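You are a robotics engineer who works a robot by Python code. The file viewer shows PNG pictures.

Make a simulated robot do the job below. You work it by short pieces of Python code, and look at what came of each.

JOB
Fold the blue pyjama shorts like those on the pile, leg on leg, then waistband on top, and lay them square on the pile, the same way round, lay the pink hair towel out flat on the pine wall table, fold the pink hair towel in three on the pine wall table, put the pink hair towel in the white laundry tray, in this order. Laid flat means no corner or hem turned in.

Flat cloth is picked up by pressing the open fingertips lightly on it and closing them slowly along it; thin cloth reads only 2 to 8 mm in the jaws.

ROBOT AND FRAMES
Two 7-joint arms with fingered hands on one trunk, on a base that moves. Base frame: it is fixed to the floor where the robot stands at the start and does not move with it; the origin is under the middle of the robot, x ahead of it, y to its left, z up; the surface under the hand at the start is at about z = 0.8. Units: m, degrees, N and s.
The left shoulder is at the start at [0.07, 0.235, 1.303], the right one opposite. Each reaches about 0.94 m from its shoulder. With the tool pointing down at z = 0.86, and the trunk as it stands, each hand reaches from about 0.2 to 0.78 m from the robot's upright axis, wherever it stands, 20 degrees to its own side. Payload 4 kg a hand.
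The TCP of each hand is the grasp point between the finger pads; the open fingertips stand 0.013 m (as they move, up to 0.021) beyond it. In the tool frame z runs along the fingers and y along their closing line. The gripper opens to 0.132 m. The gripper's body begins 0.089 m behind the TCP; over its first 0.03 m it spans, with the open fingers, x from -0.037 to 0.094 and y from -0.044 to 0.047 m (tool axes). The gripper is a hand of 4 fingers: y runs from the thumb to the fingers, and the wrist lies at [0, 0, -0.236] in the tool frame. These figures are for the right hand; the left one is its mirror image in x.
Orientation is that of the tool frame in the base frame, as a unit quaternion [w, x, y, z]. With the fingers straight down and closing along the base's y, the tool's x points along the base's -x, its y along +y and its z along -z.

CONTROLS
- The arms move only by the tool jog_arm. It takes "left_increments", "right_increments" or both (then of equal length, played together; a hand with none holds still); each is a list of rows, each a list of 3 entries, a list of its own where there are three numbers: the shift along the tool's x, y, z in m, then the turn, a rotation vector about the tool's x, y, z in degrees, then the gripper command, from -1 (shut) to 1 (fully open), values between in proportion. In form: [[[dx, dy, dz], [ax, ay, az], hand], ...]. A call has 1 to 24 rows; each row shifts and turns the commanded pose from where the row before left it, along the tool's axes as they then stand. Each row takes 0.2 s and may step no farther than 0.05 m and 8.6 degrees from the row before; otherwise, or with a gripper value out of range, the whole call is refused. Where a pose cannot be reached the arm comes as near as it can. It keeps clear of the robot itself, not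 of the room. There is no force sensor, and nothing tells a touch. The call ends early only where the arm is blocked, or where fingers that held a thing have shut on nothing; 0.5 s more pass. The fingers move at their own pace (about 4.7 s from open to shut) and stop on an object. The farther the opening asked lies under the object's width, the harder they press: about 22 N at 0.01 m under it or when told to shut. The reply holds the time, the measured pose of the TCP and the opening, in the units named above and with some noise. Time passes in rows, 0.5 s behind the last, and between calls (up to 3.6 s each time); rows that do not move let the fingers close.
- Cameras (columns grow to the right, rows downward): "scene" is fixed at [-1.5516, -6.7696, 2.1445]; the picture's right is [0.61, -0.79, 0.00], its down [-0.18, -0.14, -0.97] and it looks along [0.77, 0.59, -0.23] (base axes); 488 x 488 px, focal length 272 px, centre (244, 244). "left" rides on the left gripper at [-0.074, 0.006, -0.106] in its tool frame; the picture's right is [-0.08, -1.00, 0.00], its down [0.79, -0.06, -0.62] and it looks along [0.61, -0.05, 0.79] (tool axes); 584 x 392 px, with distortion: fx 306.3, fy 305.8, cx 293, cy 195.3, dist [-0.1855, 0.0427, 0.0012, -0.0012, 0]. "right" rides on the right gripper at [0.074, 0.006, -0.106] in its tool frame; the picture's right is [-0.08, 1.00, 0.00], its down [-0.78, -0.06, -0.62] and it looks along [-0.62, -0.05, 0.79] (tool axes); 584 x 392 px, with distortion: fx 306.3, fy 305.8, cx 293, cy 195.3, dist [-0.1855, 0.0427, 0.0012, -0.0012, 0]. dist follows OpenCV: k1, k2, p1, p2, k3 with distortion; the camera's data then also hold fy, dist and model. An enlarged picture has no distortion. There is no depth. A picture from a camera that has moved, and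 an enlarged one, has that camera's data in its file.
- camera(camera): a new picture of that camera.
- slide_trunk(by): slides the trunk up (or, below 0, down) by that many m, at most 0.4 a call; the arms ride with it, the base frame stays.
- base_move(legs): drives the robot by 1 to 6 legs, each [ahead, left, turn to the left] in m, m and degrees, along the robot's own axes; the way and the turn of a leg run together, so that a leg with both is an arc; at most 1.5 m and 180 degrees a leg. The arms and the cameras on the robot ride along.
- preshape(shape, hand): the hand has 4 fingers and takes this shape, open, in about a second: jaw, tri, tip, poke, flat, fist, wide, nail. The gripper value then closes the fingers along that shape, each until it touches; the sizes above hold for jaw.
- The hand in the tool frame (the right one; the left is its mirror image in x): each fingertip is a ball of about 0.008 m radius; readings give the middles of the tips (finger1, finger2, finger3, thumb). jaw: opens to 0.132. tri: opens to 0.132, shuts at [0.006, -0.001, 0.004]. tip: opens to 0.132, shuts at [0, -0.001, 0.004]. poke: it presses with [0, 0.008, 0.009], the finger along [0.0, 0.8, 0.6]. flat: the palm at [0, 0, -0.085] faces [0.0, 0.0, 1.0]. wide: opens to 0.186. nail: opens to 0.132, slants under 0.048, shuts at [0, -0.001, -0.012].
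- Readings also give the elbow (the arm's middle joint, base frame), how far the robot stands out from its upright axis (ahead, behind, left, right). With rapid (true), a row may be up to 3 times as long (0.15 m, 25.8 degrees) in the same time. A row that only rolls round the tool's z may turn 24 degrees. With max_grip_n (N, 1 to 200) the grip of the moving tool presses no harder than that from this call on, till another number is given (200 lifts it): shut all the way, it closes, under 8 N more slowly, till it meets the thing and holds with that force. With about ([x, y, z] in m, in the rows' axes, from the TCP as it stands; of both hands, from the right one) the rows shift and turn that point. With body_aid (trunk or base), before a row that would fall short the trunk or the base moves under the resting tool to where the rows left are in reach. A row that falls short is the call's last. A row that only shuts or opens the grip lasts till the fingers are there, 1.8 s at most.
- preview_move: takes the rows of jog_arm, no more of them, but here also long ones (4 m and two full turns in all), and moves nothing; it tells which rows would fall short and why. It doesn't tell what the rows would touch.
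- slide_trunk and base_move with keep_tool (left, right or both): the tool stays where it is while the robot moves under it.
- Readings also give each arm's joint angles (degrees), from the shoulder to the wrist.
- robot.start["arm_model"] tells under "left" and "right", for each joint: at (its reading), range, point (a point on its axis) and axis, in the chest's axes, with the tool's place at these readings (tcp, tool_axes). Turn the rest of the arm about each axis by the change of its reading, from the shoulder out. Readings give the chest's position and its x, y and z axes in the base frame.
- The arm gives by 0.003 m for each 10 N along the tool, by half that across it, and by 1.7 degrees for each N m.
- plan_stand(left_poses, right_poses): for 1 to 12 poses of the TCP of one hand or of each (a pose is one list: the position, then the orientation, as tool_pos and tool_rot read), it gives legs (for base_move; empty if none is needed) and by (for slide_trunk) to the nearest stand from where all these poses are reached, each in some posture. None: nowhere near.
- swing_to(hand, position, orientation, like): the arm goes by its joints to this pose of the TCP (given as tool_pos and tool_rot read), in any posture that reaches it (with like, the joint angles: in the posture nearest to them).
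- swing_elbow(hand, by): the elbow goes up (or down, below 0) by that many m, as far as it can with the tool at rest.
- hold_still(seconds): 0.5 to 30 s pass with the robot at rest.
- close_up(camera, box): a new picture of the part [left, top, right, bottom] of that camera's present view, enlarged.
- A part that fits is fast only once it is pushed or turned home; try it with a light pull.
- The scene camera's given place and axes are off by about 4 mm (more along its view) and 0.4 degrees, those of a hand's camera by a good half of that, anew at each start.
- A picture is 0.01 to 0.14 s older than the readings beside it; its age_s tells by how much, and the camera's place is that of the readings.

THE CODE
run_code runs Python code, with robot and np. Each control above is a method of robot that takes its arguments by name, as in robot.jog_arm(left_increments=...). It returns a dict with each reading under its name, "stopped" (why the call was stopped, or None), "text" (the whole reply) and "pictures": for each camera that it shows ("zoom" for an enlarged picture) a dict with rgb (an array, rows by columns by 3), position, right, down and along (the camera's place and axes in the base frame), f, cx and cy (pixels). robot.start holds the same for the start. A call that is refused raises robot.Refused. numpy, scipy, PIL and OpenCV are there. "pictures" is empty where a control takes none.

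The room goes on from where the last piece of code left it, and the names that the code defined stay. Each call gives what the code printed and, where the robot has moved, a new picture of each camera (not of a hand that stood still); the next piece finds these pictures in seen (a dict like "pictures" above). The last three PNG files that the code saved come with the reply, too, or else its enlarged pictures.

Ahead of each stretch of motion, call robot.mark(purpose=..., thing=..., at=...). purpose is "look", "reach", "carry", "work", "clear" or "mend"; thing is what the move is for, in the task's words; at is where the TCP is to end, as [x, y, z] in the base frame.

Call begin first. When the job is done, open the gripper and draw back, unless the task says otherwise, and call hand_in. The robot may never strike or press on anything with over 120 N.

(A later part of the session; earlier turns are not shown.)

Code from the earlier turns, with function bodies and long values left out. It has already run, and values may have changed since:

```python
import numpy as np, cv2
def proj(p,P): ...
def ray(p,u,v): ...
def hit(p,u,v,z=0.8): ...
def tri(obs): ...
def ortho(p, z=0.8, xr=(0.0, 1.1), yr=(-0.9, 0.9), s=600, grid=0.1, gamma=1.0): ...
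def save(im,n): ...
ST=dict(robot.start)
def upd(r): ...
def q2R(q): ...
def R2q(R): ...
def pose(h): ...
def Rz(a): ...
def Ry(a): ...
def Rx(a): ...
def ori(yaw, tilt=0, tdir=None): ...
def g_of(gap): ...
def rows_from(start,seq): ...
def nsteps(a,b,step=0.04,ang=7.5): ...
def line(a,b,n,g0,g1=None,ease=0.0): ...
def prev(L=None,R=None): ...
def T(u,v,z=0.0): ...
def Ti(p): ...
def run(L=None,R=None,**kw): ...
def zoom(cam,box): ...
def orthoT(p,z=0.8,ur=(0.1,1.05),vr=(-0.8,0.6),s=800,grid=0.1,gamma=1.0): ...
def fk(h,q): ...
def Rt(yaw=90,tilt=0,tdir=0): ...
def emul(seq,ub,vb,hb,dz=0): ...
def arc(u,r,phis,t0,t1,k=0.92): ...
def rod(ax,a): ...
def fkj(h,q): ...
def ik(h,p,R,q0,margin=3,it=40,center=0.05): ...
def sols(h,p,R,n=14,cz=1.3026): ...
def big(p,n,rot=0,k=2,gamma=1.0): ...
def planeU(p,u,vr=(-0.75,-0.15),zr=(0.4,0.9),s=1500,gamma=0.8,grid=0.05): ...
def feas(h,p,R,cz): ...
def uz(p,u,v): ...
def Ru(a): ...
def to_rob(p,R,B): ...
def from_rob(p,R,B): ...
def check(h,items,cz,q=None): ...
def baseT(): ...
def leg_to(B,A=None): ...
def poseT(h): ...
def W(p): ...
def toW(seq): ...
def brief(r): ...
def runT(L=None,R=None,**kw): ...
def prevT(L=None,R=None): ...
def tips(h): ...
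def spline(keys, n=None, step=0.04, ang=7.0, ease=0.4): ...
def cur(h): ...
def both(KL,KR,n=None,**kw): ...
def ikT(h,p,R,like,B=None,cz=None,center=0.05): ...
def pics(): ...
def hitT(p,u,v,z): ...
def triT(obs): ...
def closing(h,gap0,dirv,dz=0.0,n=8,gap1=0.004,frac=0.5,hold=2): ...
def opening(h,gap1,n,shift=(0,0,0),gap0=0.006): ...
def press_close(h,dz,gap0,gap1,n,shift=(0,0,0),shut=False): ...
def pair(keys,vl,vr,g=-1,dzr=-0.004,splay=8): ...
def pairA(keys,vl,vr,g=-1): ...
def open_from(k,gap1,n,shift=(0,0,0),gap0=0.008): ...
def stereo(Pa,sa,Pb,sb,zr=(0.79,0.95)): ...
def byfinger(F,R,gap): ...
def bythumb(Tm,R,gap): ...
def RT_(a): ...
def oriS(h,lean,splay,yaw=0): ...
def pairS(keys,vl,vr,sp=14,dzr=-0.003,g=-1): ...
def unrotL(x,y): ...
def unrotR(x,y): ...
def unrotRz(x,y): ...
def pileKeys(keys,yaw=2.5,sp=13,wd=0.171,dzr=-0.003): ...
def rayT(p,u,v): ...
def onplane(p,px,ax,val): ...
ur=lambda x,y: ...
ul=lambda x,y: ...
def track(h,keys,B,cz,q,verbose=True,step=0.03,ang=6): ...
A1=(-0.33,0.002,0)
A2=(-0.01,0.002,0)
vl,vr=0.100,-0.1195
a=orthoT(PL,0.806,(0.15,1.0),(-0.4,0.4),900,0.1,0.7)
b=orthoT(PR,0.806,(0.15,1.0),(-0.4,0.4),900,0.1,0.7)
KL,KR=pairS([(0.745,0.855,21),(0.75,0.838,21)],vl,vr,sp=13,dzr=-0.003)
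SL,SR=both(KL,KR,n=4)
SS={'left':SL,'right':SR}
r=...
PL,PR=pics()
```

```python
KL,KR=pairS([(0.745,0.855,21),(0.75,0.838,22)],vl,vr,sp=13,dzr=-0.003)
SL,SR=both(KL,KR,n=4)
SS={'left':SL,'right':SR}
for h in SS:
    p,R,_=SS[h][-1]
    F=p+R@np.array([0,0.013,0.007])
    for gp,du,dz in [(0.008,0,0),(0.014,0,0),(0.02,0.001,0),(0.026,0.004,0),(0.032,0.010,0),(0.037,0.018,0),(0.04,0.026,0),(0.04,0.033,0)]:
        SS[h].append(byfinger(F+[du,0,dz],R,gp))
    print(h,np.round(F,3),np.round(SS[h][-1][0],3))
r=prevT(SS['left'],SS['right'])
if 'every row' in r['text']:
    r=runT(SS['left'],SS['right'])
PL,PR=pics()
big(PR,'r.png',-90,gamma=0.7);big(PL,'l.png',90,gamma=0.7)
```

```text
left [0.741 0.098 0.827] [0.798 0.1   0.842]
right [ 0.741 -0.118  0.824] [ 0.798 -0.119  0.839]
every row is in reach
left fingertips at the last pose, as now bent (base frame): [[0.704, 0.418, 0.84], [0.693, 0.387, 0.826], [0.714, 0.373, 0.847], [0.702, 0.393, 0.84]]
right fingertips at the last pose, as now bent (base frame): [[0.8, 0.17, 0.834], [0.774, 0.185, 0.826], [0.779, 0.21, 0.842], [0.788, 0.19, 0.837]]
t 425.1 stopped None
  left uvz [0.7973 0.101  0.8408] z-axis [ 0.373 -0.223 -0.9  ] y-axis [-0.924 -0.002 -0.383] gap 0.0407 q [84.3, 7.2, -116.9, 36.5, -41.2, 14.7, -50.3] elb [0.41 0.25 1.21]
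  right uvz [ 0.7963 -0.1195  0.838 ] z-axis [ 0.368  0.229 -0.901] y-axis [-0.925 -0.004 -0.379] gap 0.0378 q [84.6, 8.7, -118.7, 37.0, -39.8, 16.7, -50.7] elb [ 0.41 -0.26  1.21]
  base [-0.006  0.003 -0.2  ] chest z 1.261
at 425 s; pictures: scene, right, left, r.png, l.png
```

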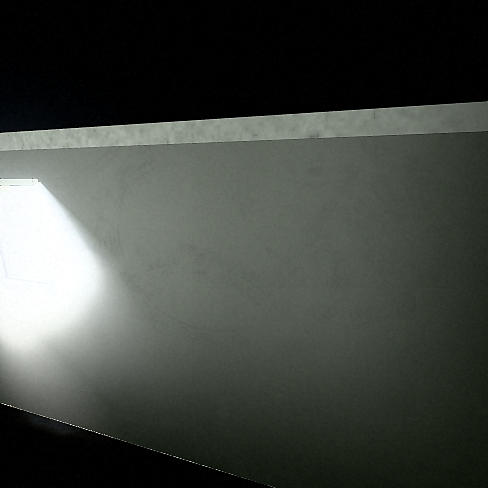

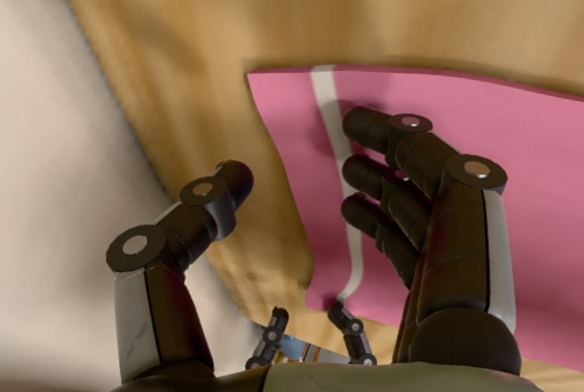

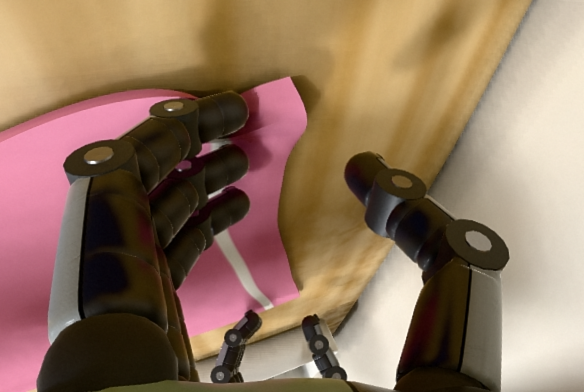

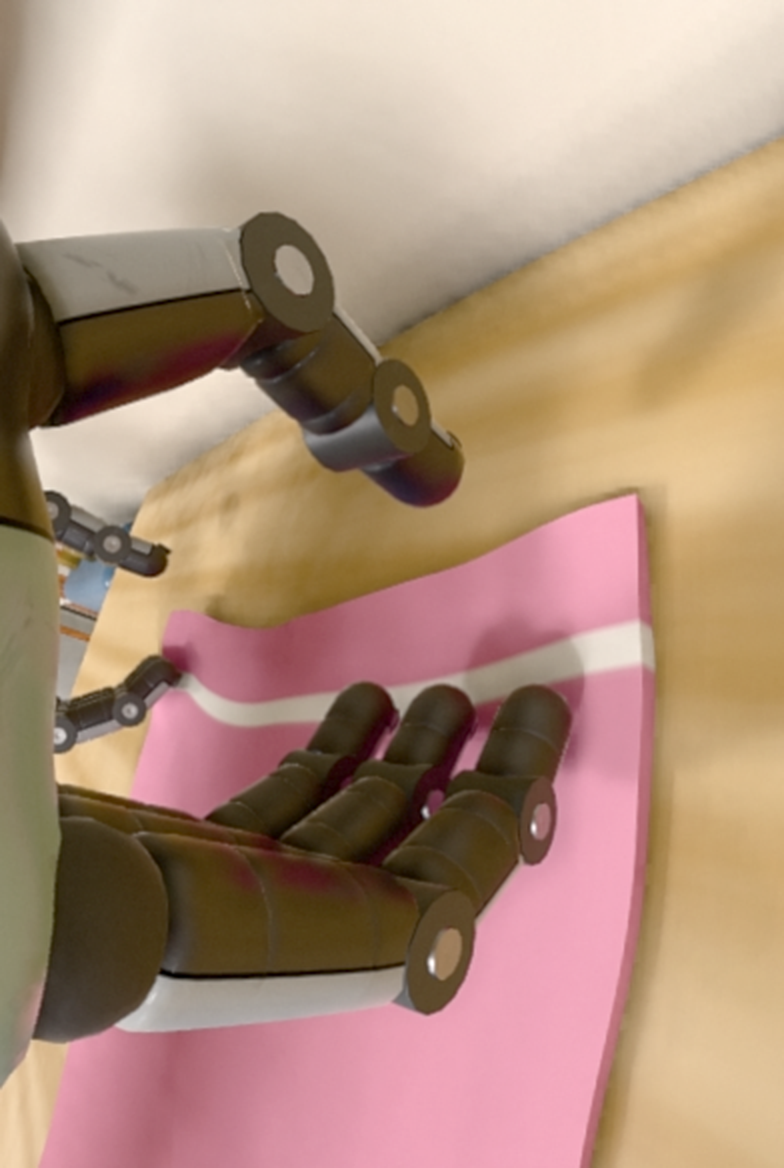

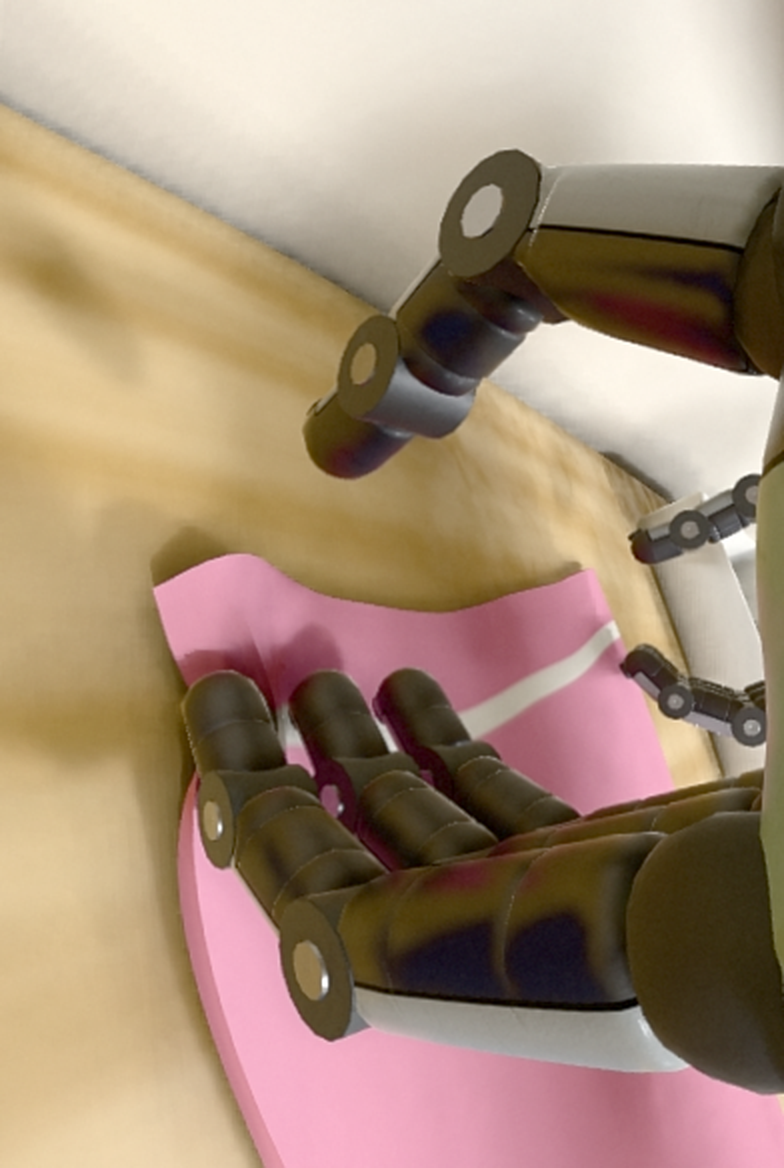

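```python
robot.mark(purpose='clear',thing='pink hair towel',at=W((0.45,-0.03,1.0)))
g=g_of(0.05)
KL=[cur('left'),((0.785,0.104,0.868),oriS('left',22,12),g_of(0.044)),((0.66,0.12,0.93),oriS('left',15,7),g),((0.46,0.12,1.02),oriS('left',2,0),g)]
KR=[cur('right'),((0.785,-0.124,0.866),oriS('right',22,12),g_of(0.044)),((0.66,-0.16,0.93),oriS('right',15,7),g),((0.46,-0.19,1.02),oriS('right',2,0),g)]
SL,SR=both(KL,KR,n=13)
r=prevT(SL,SR)
if 'every row' in r['text']:
    r=runT(SL,SR)
PL,PR=pics()
big(PR,'r.png',-90,gamma=0.9);big(PL,'l.png',90,gamma=0.9)
a=orthoT(PL,0.807,(0.2,0.9),(-0.35,0.25),1200,0.05,0.9);b=orthoT(PR,0.805,(0.2,0.9),(-0.35,0.25),1200,0.05,0.9)
save(np.hstack([a,b]),'o.png')
```

```text
every row is in reach
left fingertips at the last pose, as now bent (base frame): [[0.347, 0.296, 1.013], [0.355, 0.274, 1.013], [0.364, 0.253, 1.013], [0.409, 0.296, 1.017]]
right fingertips at the last pose, as now bent (base frame): [[0.481, -0.034, 1.012], [0.472, -0.013, 1.012], [0.463, 0.008, 1.012], [0.526, 0.009, 1.017]]
t 429.0 stopped None
  left uvz [0.4596 0.1213 1.0192] z-axis [ 0.038  0.004 -0.999] y-axis [-0.999  0.005 -0.038] gap 0.0502 q [120.5, 29.2, -114.2, 118.7, -70.0, 16.7, -2.9] elb [0.35 0.38 1.41]
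  right uvz [ 0.4601 -0.1889  1.0199] z-axis [ 0.037 -0.004 -0.999] y-axis [-0.999 -0.    -0.037] gap 0.0485 q [122.1, 39.4, -116.9, 121.1, -72.4, 15.7, -11.5] elb [ 0.32 -0.43  1.4 ]
  base [-0.006  0.003 -0.2  ] chest z 1.262
at 429 s; pictures: scene, right, left, r.png, l.png, o.png
```

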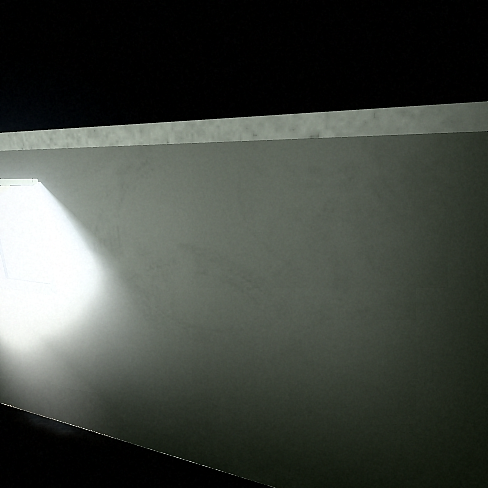

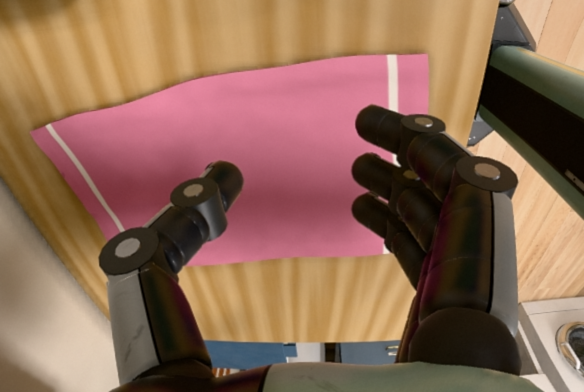

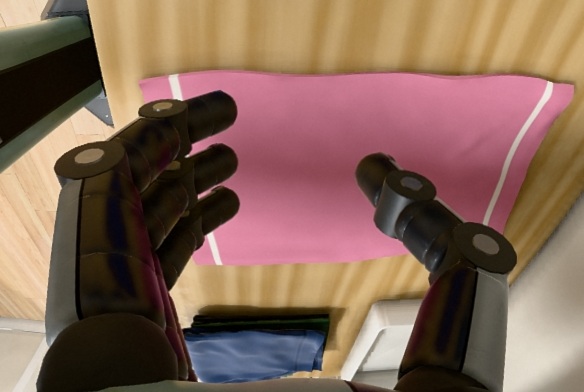

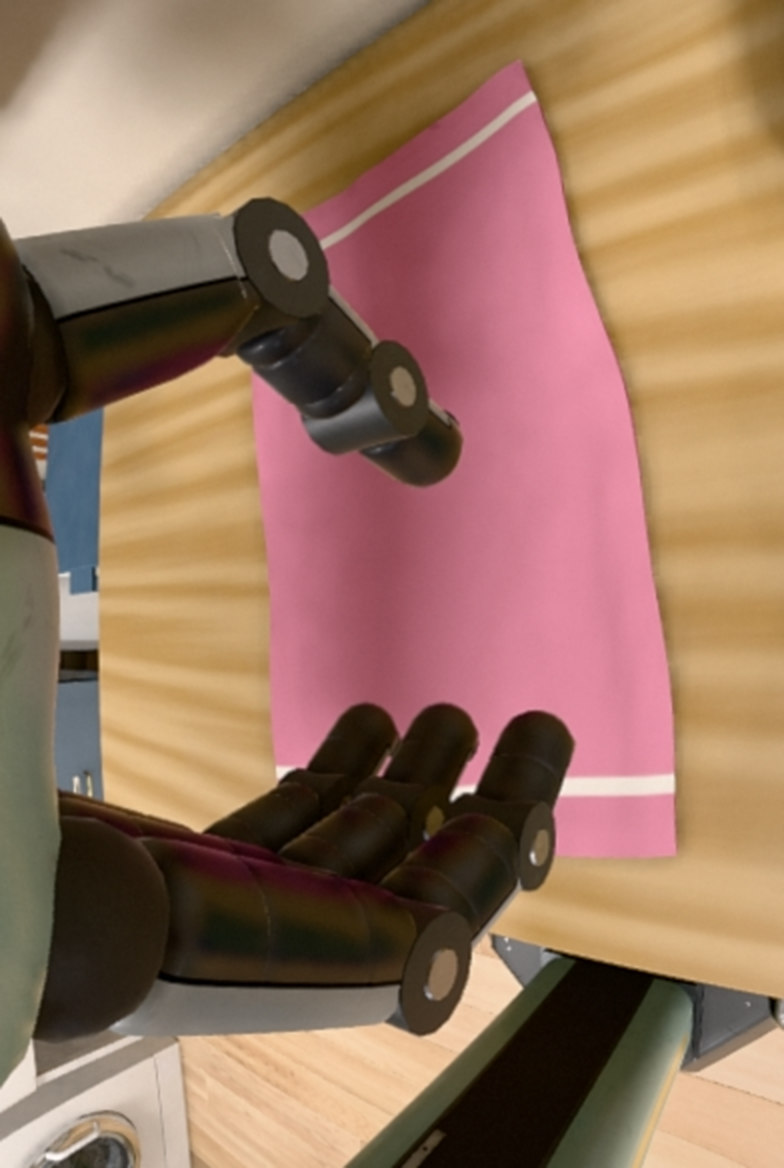

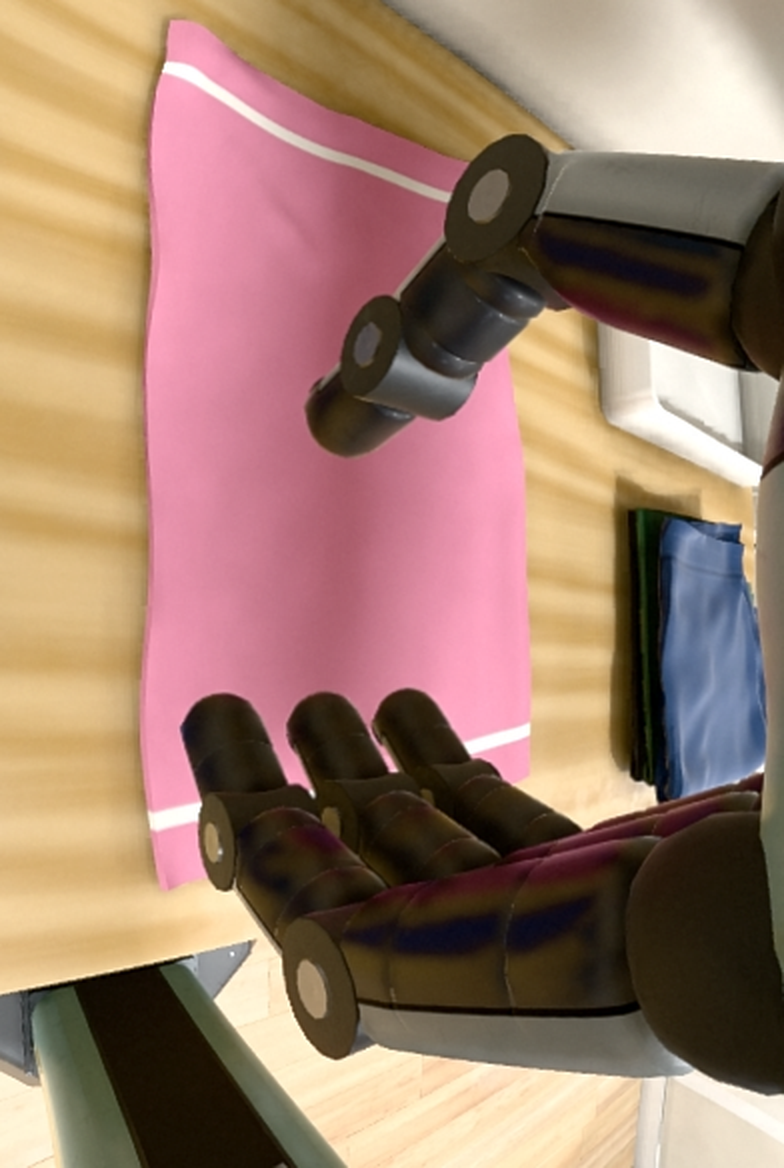

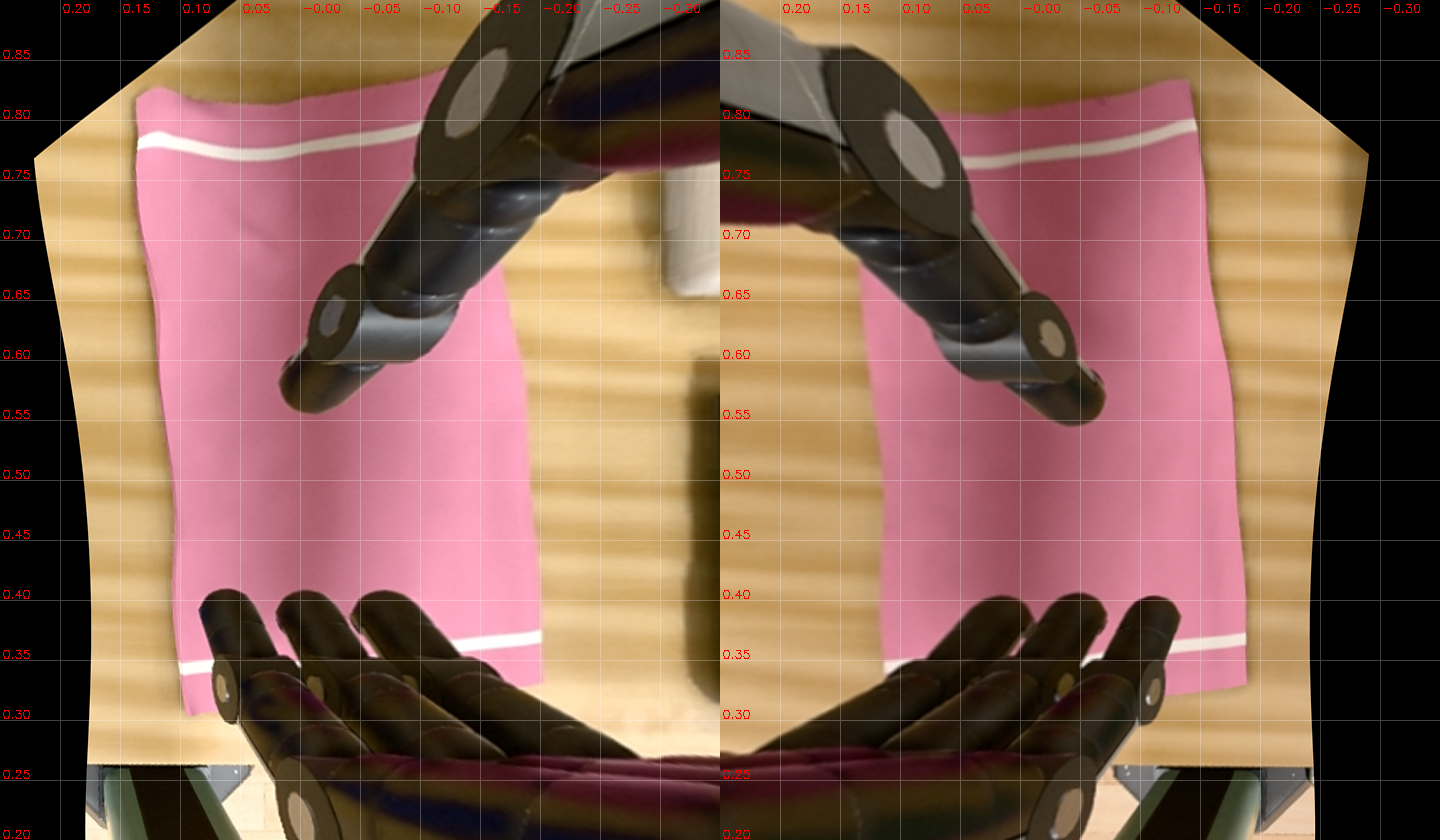

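```python
zl=zoom('left',[480,50,584,170]);big(zl,'z.png',90)
zl2=zoom('left',[110,50,230,130]);big(zl2,'z2.png',90)
zr=zoom('right',[15,100,125,240]);big(zr,'z3.png',-90)
```

```text
at 429 s; pictures: z.png, z2.png, z3.png
```

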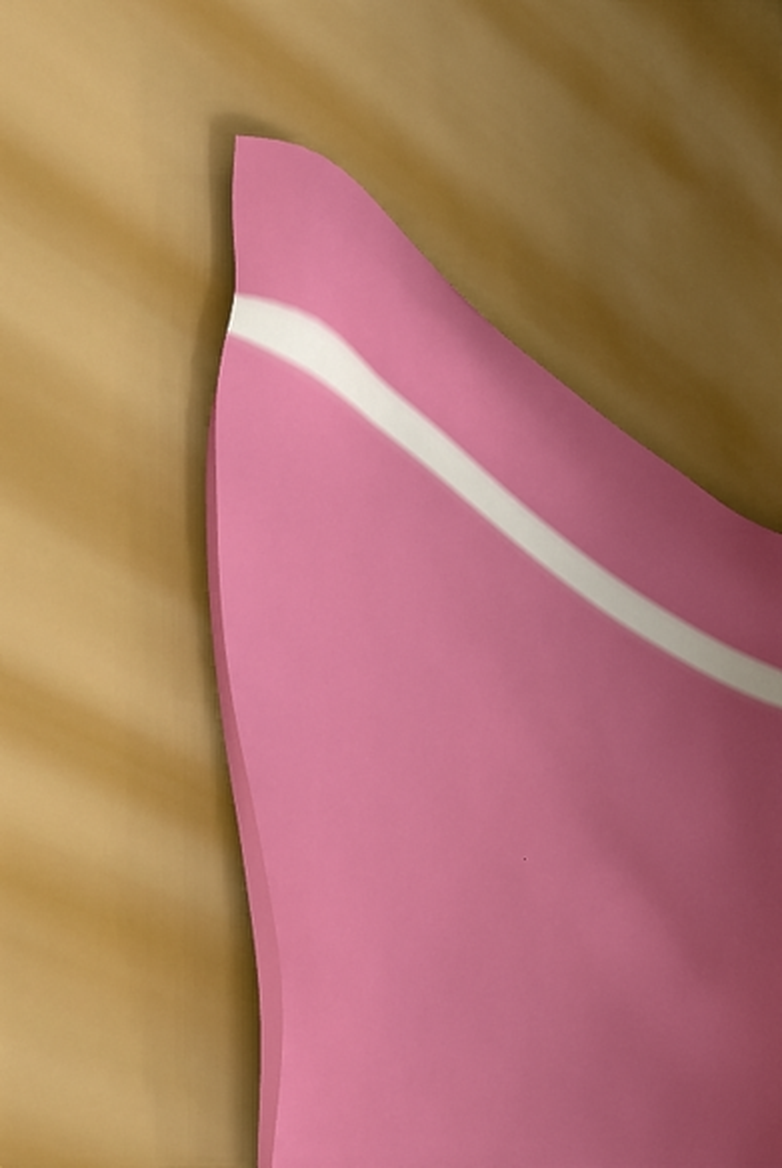

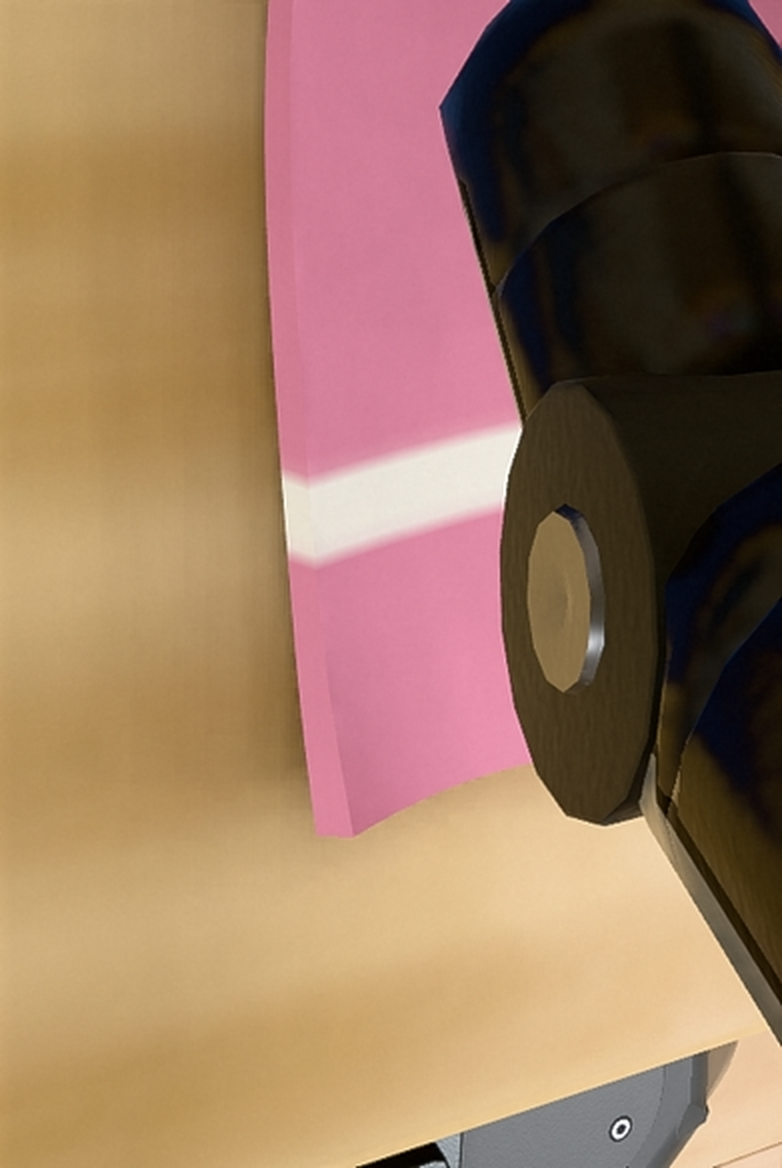

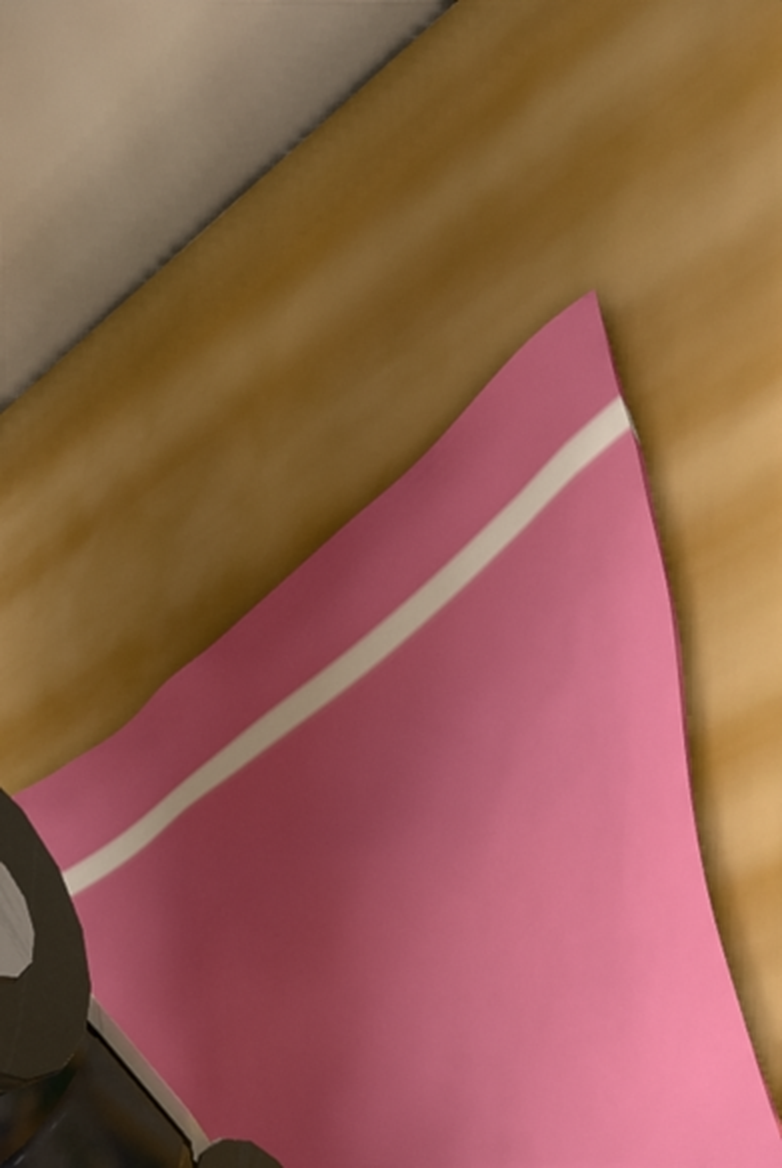

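```python
zl_far=zl;PL_flat,PR_flat=PL,PR
robot.mark(purpose='reach',thing='pink hair towel (near corners)',at=W((0.40,-0.04,0.95)))
g=g_of(0.05)
KL=[cur('left'),((0.405,0.093,0.955),oriS('left',1,0,3),g)]
KR=[cur('right'),((0.415,-0.173,0.955),oriS('right',1,0,3),g)]
SL,SR=both(KL,KR,n=4)
r=prevT(SL,SR)
if 'every row' in r['text']:
    r=runT(SL,SR)
PL,PR=pics()
print(proj(PR,W((0.805,0.135,0.815))),proj(PL,W((0.805,0.135,0.815))))
c=proj(PR,W((0.805,0.10,0.815)));c=np.ravel(c)
zr=zoom('right',[max(0,int(c[0])-40),int(c[1])-45,max(0,int(c[0])-40)+100,int(c[1])+45]);big(zr,'z.png',-90)
```

```text
every row is in reach
left fingertips at the last pose, as now bent (base frame): [[0.302, 0.245, 0.949], [0.311, 0.224, 0.949], [0.321, 0.203, 0.949], [0.373, 0.253, 0.952]]
right fingertips at the last pose, as now bent (base frame): [[0.43, -0.039, 0.948], [0.421, -0.018, 0.948], [0.41, 0.002, 0.948], [0.481, 0.01, 0.951]]
t 430.8 stopped None
  left uvz [0.4054 0.0929 0.9547] z-axis [ 0.016  0.002 -1.   ] y-axis [-0.998 -0.052 -0.016] gap 0.0502 q [112.3, 25.0, -114.1, 125.3, -67.1, 7.3, 10.9] elb [0.38 0.36 1.37]
  right uvz [ 0.4157 -0.1728  0.9549] z-axis [ 0.018 -0.004 -1.   ] y-axis [-0.999 -0.045 -0.018] gap 0.0485 q [114.3, 38.1, -118.2, 127.7, -68.7, 6.2, -6.5] elb [ 0.34 -0.43  1.37]
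  base [-0.006  0.002 -0.2  ] chest z 1.262
[ 63.7154092  289.26530701] [688.50418045 106.87816961]
at 431 s; pictures: scene, right, left, z.png
```

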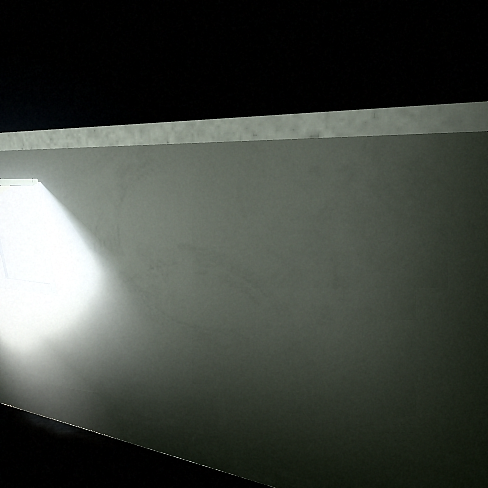

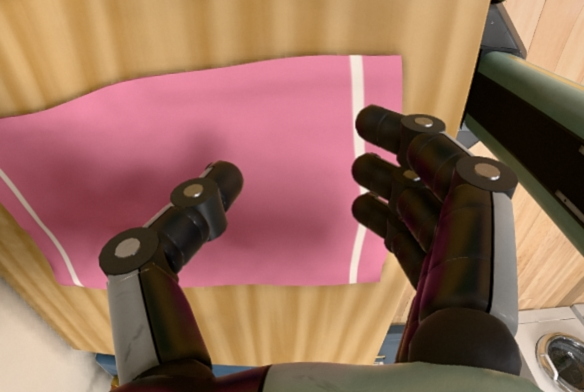

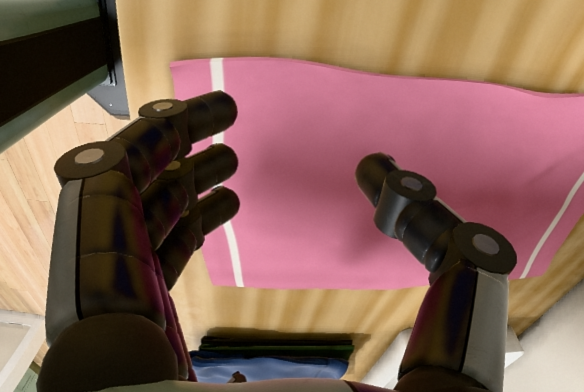

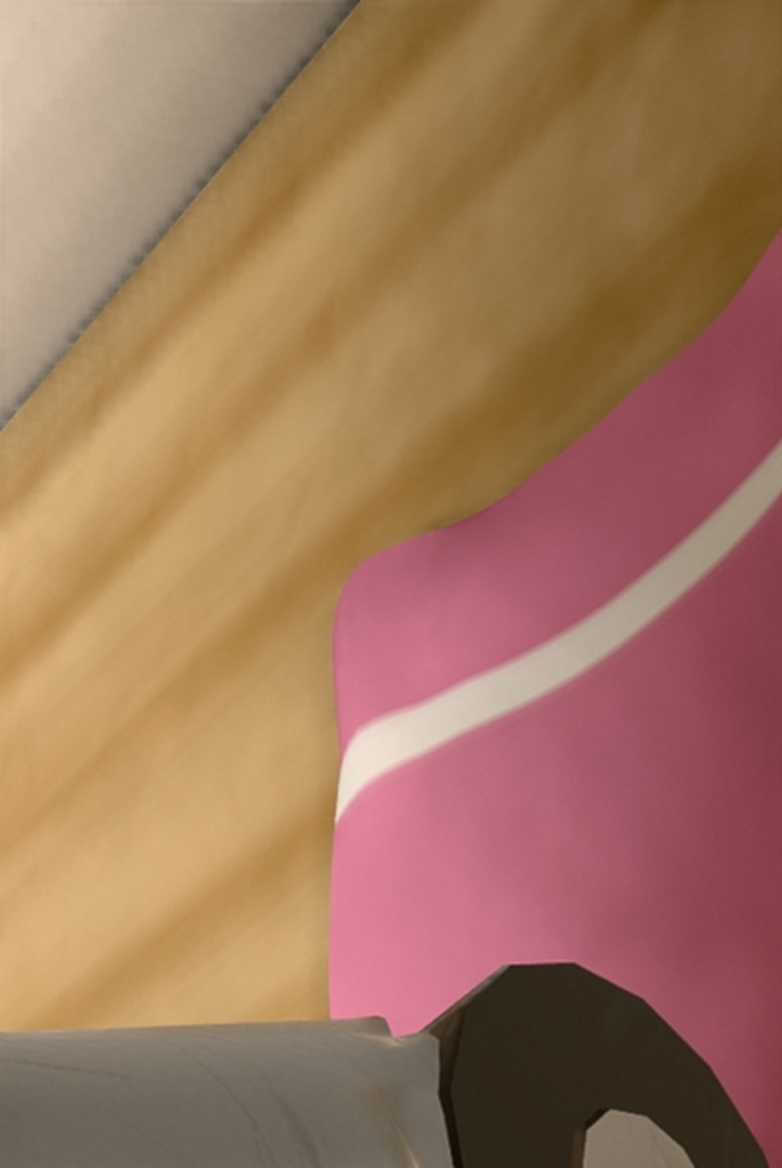

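```python
A=np.array([ul(*p) for p in [(237,136),(290,143),(340,172),(400,232),(470,305),(560,375),(660,448),(760,522)]])*2
Bc=np.array([ur(*p) for p in [(333,640),(336,603),(352,570),(390,548),(440,530),(490,505),(560,452),(640,387),(720,315),(780,232)]])*2
stereo(zl_far,A,zr,Bc,zr=(0.78,0.86))
A=np.array([ul(*p) for p in [(237,294),(290,305),(330,330),(370,372),(450,442),(560,540),(680,625),(780,672)]])*2
Bc=np.array([ur(*p) for p in [(340,780),(345,750),(365,722),(420,703),(500,665),(580,620),(660,560),(740,485),(780,440)]])*2
stereo(zl_far,A,zr,Bc,zr=(0.78,0.86))
a=orthoT(PL,0.807,(0.22,0.5),(-0.3,0.2),1500,0.05,0.9);b=orthoT(PR,0.805,(0.22,0.5),(-0.3,0.2),1500,0.05,0.9)
save(np.hstack([a,b]),'o.png')
```

```text
[0.822 0.135 0.804] 0.14
[0.829 0.125 0.804] 13.31
[0.822 0.117 0.811] 22.04
[0.855 0.095 0.78 ] 19.26
[0.85  0.078 0.78 ] 12.15
[0.848 0.055 0.78 ] 11.35
[0.846 0.028 0.782] 2.53
[0.819 0.01  0.804] 19.17
[0.791 0.133 0.802] 0.02
[0.787 0.125 0.81 ] 14.47
[0.782 0.118 0.816] 19.37
[0.774 0.111 0.82 ] 16.79
[0.812 0.081 0.78 ] 16.09
[0.806 0.053 0.78 ] 4.28
[0.796 0.022 0.787] 0.21
[0.777 0.006 0.81 ] 28.8
at 431 s; pictures: o.png
```

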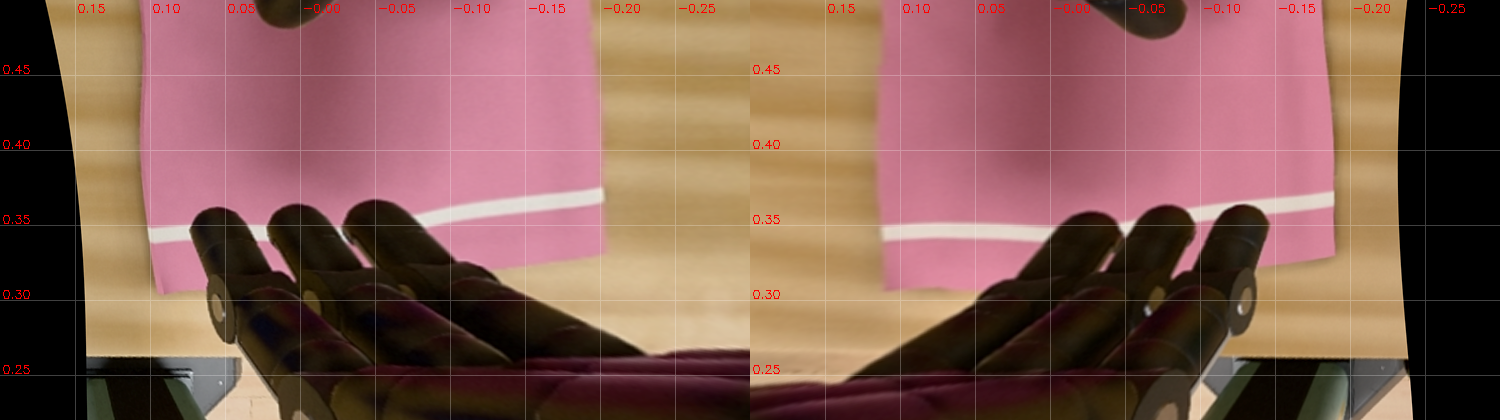

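```python
robot.mark(purpose='reach',thing='pink hair towel (near corners)',at=W((0.338,-0.044,0.817)))
RLn=oriS('left',0,0,2);RRn=oriS('right',0,0,6)
TL=np.array([0.367,0.063,0.8140]);TR=np.array([0.384,-0.147,0.8110])
kl=bythumb(TL,RLn,0.051);kr=bythumb(TR,RRn,0.051)
print(kl[0],kr[0])
KL=[cur('left'),(kl[0]+[0.012,0.005,0.05],RLn,kl[2]),(kl[0]+[0,0,0.012],RLn,kl[2])]
KR=[cur('right'),(kr[0]+[0.012,-0.005,0.05],RRn,kr[2]),(kr[0]+[0,0,0.012],RRn,kr[2])]
SL,SR=both(KL,KR,n=7)
SL+=line(SL[-1],kl,3,kl[2]);SR+=line(SR[-1],kr,3,kr[2])
r=prevT(SL,SR)
if 'every row' in r['text']:
    r=runT(SL,SR)
print(tips('left'),tips('right'))
zr=zoom('right',[190,50,420,250]);zl=zoom('left',[170,40,400,240])
big(zr,'z.png',-90,gamma=0.7);big(zl,'z2.png',90,gamma=0.7)
```

```text
[0.33152163 0.06176107 0.818     ] [ 0.34869447 -0.15071076  0.815     ]
every row is in reach
left fingertips at the last pose, as now bent (base frame): [[0.246, 0.189, 0.813], [0.254, 0.167, 0.813], [0.263, 0.146, 0.813], [0.316, 0.195, 0.815]]
right fingertips at the last pose, as now bent (base frame): [[0.361, -0.045, 0.808], [0.351, -0.024, 0.809], [0.34, -0.004, 0.809], [0.41, 0.007, 0.811]]
t 433.3 stopped None
  left uvz [0.3311 0.0609 0.8191] z-axis [-0.002 -0.004 -1.   ] y-axis [-0.999 -0.036  0.002] gap 0.0507 q [95.3, 13.7, -123.0, 124.2, -60.1, -12.9, 17.8] elb [0.41 0.29 1.28]
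  right uvz [ 0.3487 -0.1503  0.8157] z-axis [ 0.003  0.01  -1.   ] y-axis [-0.994 -0.109 -0.004] gap 0.049 q [96.1, 31.1, -126.8, 127.8, -58.8, -15.7, -6.0] elb [ 0.38 -0.39  1.27]
  base [-0.006  0.003 -0.2  ] chest z 1.2605
[[0.2972 0.0826 0.8137]
 [0.2977 0.0599 0.8138]
 [0.2986 0.0368 0.8143]
 [0.3656 0.0624 0.8157]] [[ 0.3177 -0.1768  0.8096]
 [ 0.3167 -0.1541  0.8099]
 [ 0.3136 -0.1312  0.81  ]
 [ 0.3823 -0.1463  0.8119]]
at 433 s; pictures: scene, right, left, z.png, z2.png
```

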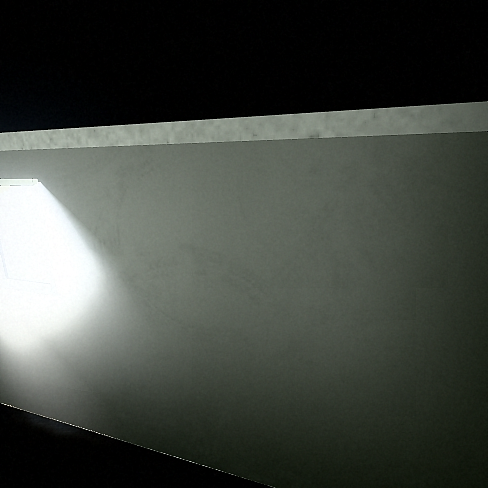

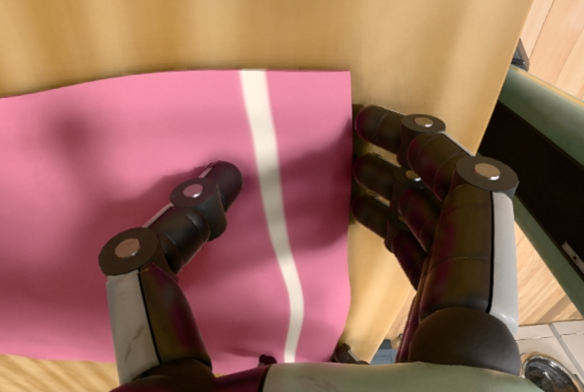

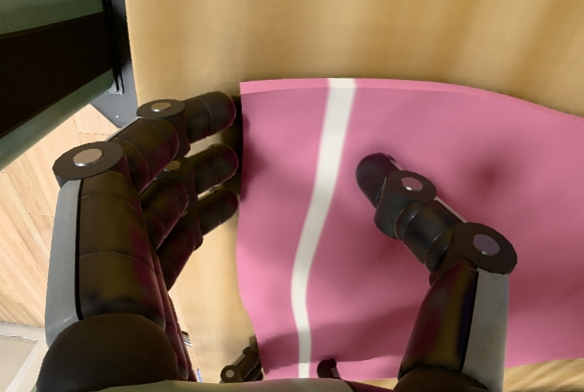

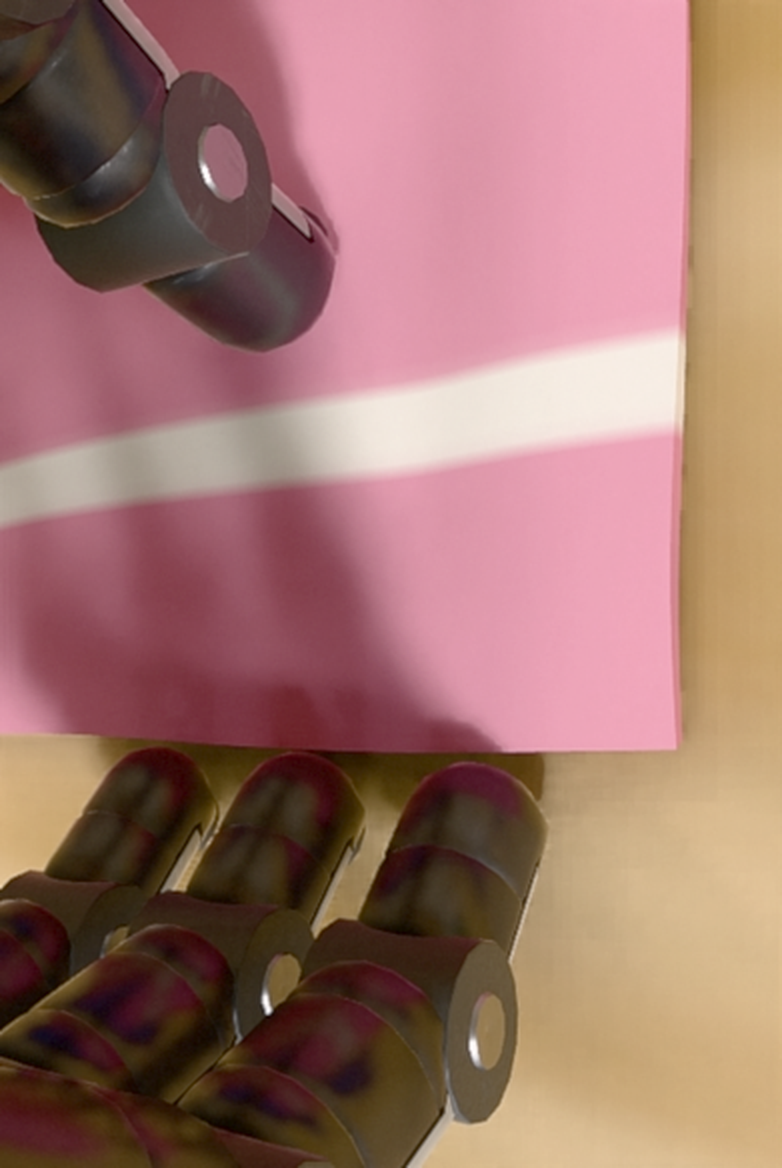

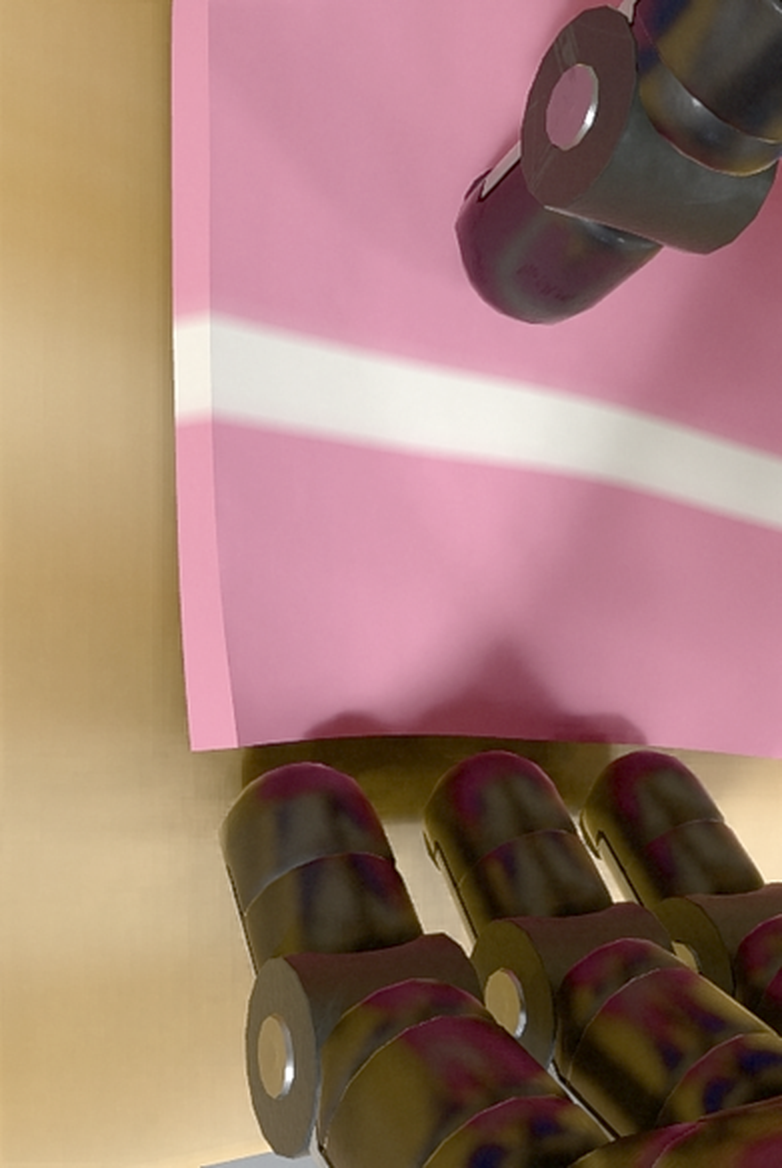

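```python
def pinchrows(Tm,R,g0,g1,n,dz=-0.0012,shut=False):
    S=[]
    for i in range(1,n+1):
        k=bythumb(np.asarray(Tm)+[0,0,dz],R,g0+(g1-g0)*i/n);S.append(k)
    if shut: S[-1]=(S[-1][0],R,-1.0);S+=[S[-1]]
    return S
SL=pinchrows(TL,RLn,0.051,0.022,7);SR=pinchrows(TR,RRn,0.051,0.022,7)
r=runT(SL,SR)
print(tips('left'),tips('right'))
zr=zoom('right',[190,50,420,250]);zl=zoom('left',[170,40,400,240])
big(zr,'z.png',-90,gamma=0.7);big(zl,'z2.png',90,gamma=0.7)
```

```text
t 435.2 stopped None
  left uvz [0.3451 0.0624 0.8178] z-axis [ 0.003  0.002 -1.   ] y-axis [-0.999 -0.036 -0.003] gap 0.022 q [95.5, 14.1, -123.1, 122.1, -60.0, -11.8, 15.6] elb [0.41 0.29 1.28]
  right uvz [ 0.3631 -0.1491  0.814 ] z-axis [-0.006  0.001 -1.   ] y-axis [-0.994 -0.11   0.005] gap 0.0182 q [96.0, 30.3, -126.3, 124.7, -59.1, -13.5, -7.6] elb [ 0.38 -0.39  1.27]
  base [-0.006  0.003 -0.2  ] chest z 1.2606
[[0.3254 0.0848 0.8135]
 [0.3254 0.0621 0.8126]
 [0.3268 0.039  0.8128]
 [0.3639 0.0637 0.8153]] [[ 0.35   -0.1739  0.8097]
 [ 0.3475 -0.1513  0.8094]
 [ 0.3451 -0.1285  0.8087]
 [ 0.3775 -0.1473  0.8134]]
at 435 s; pictures: scene, right, left, z.png, z2.png
```

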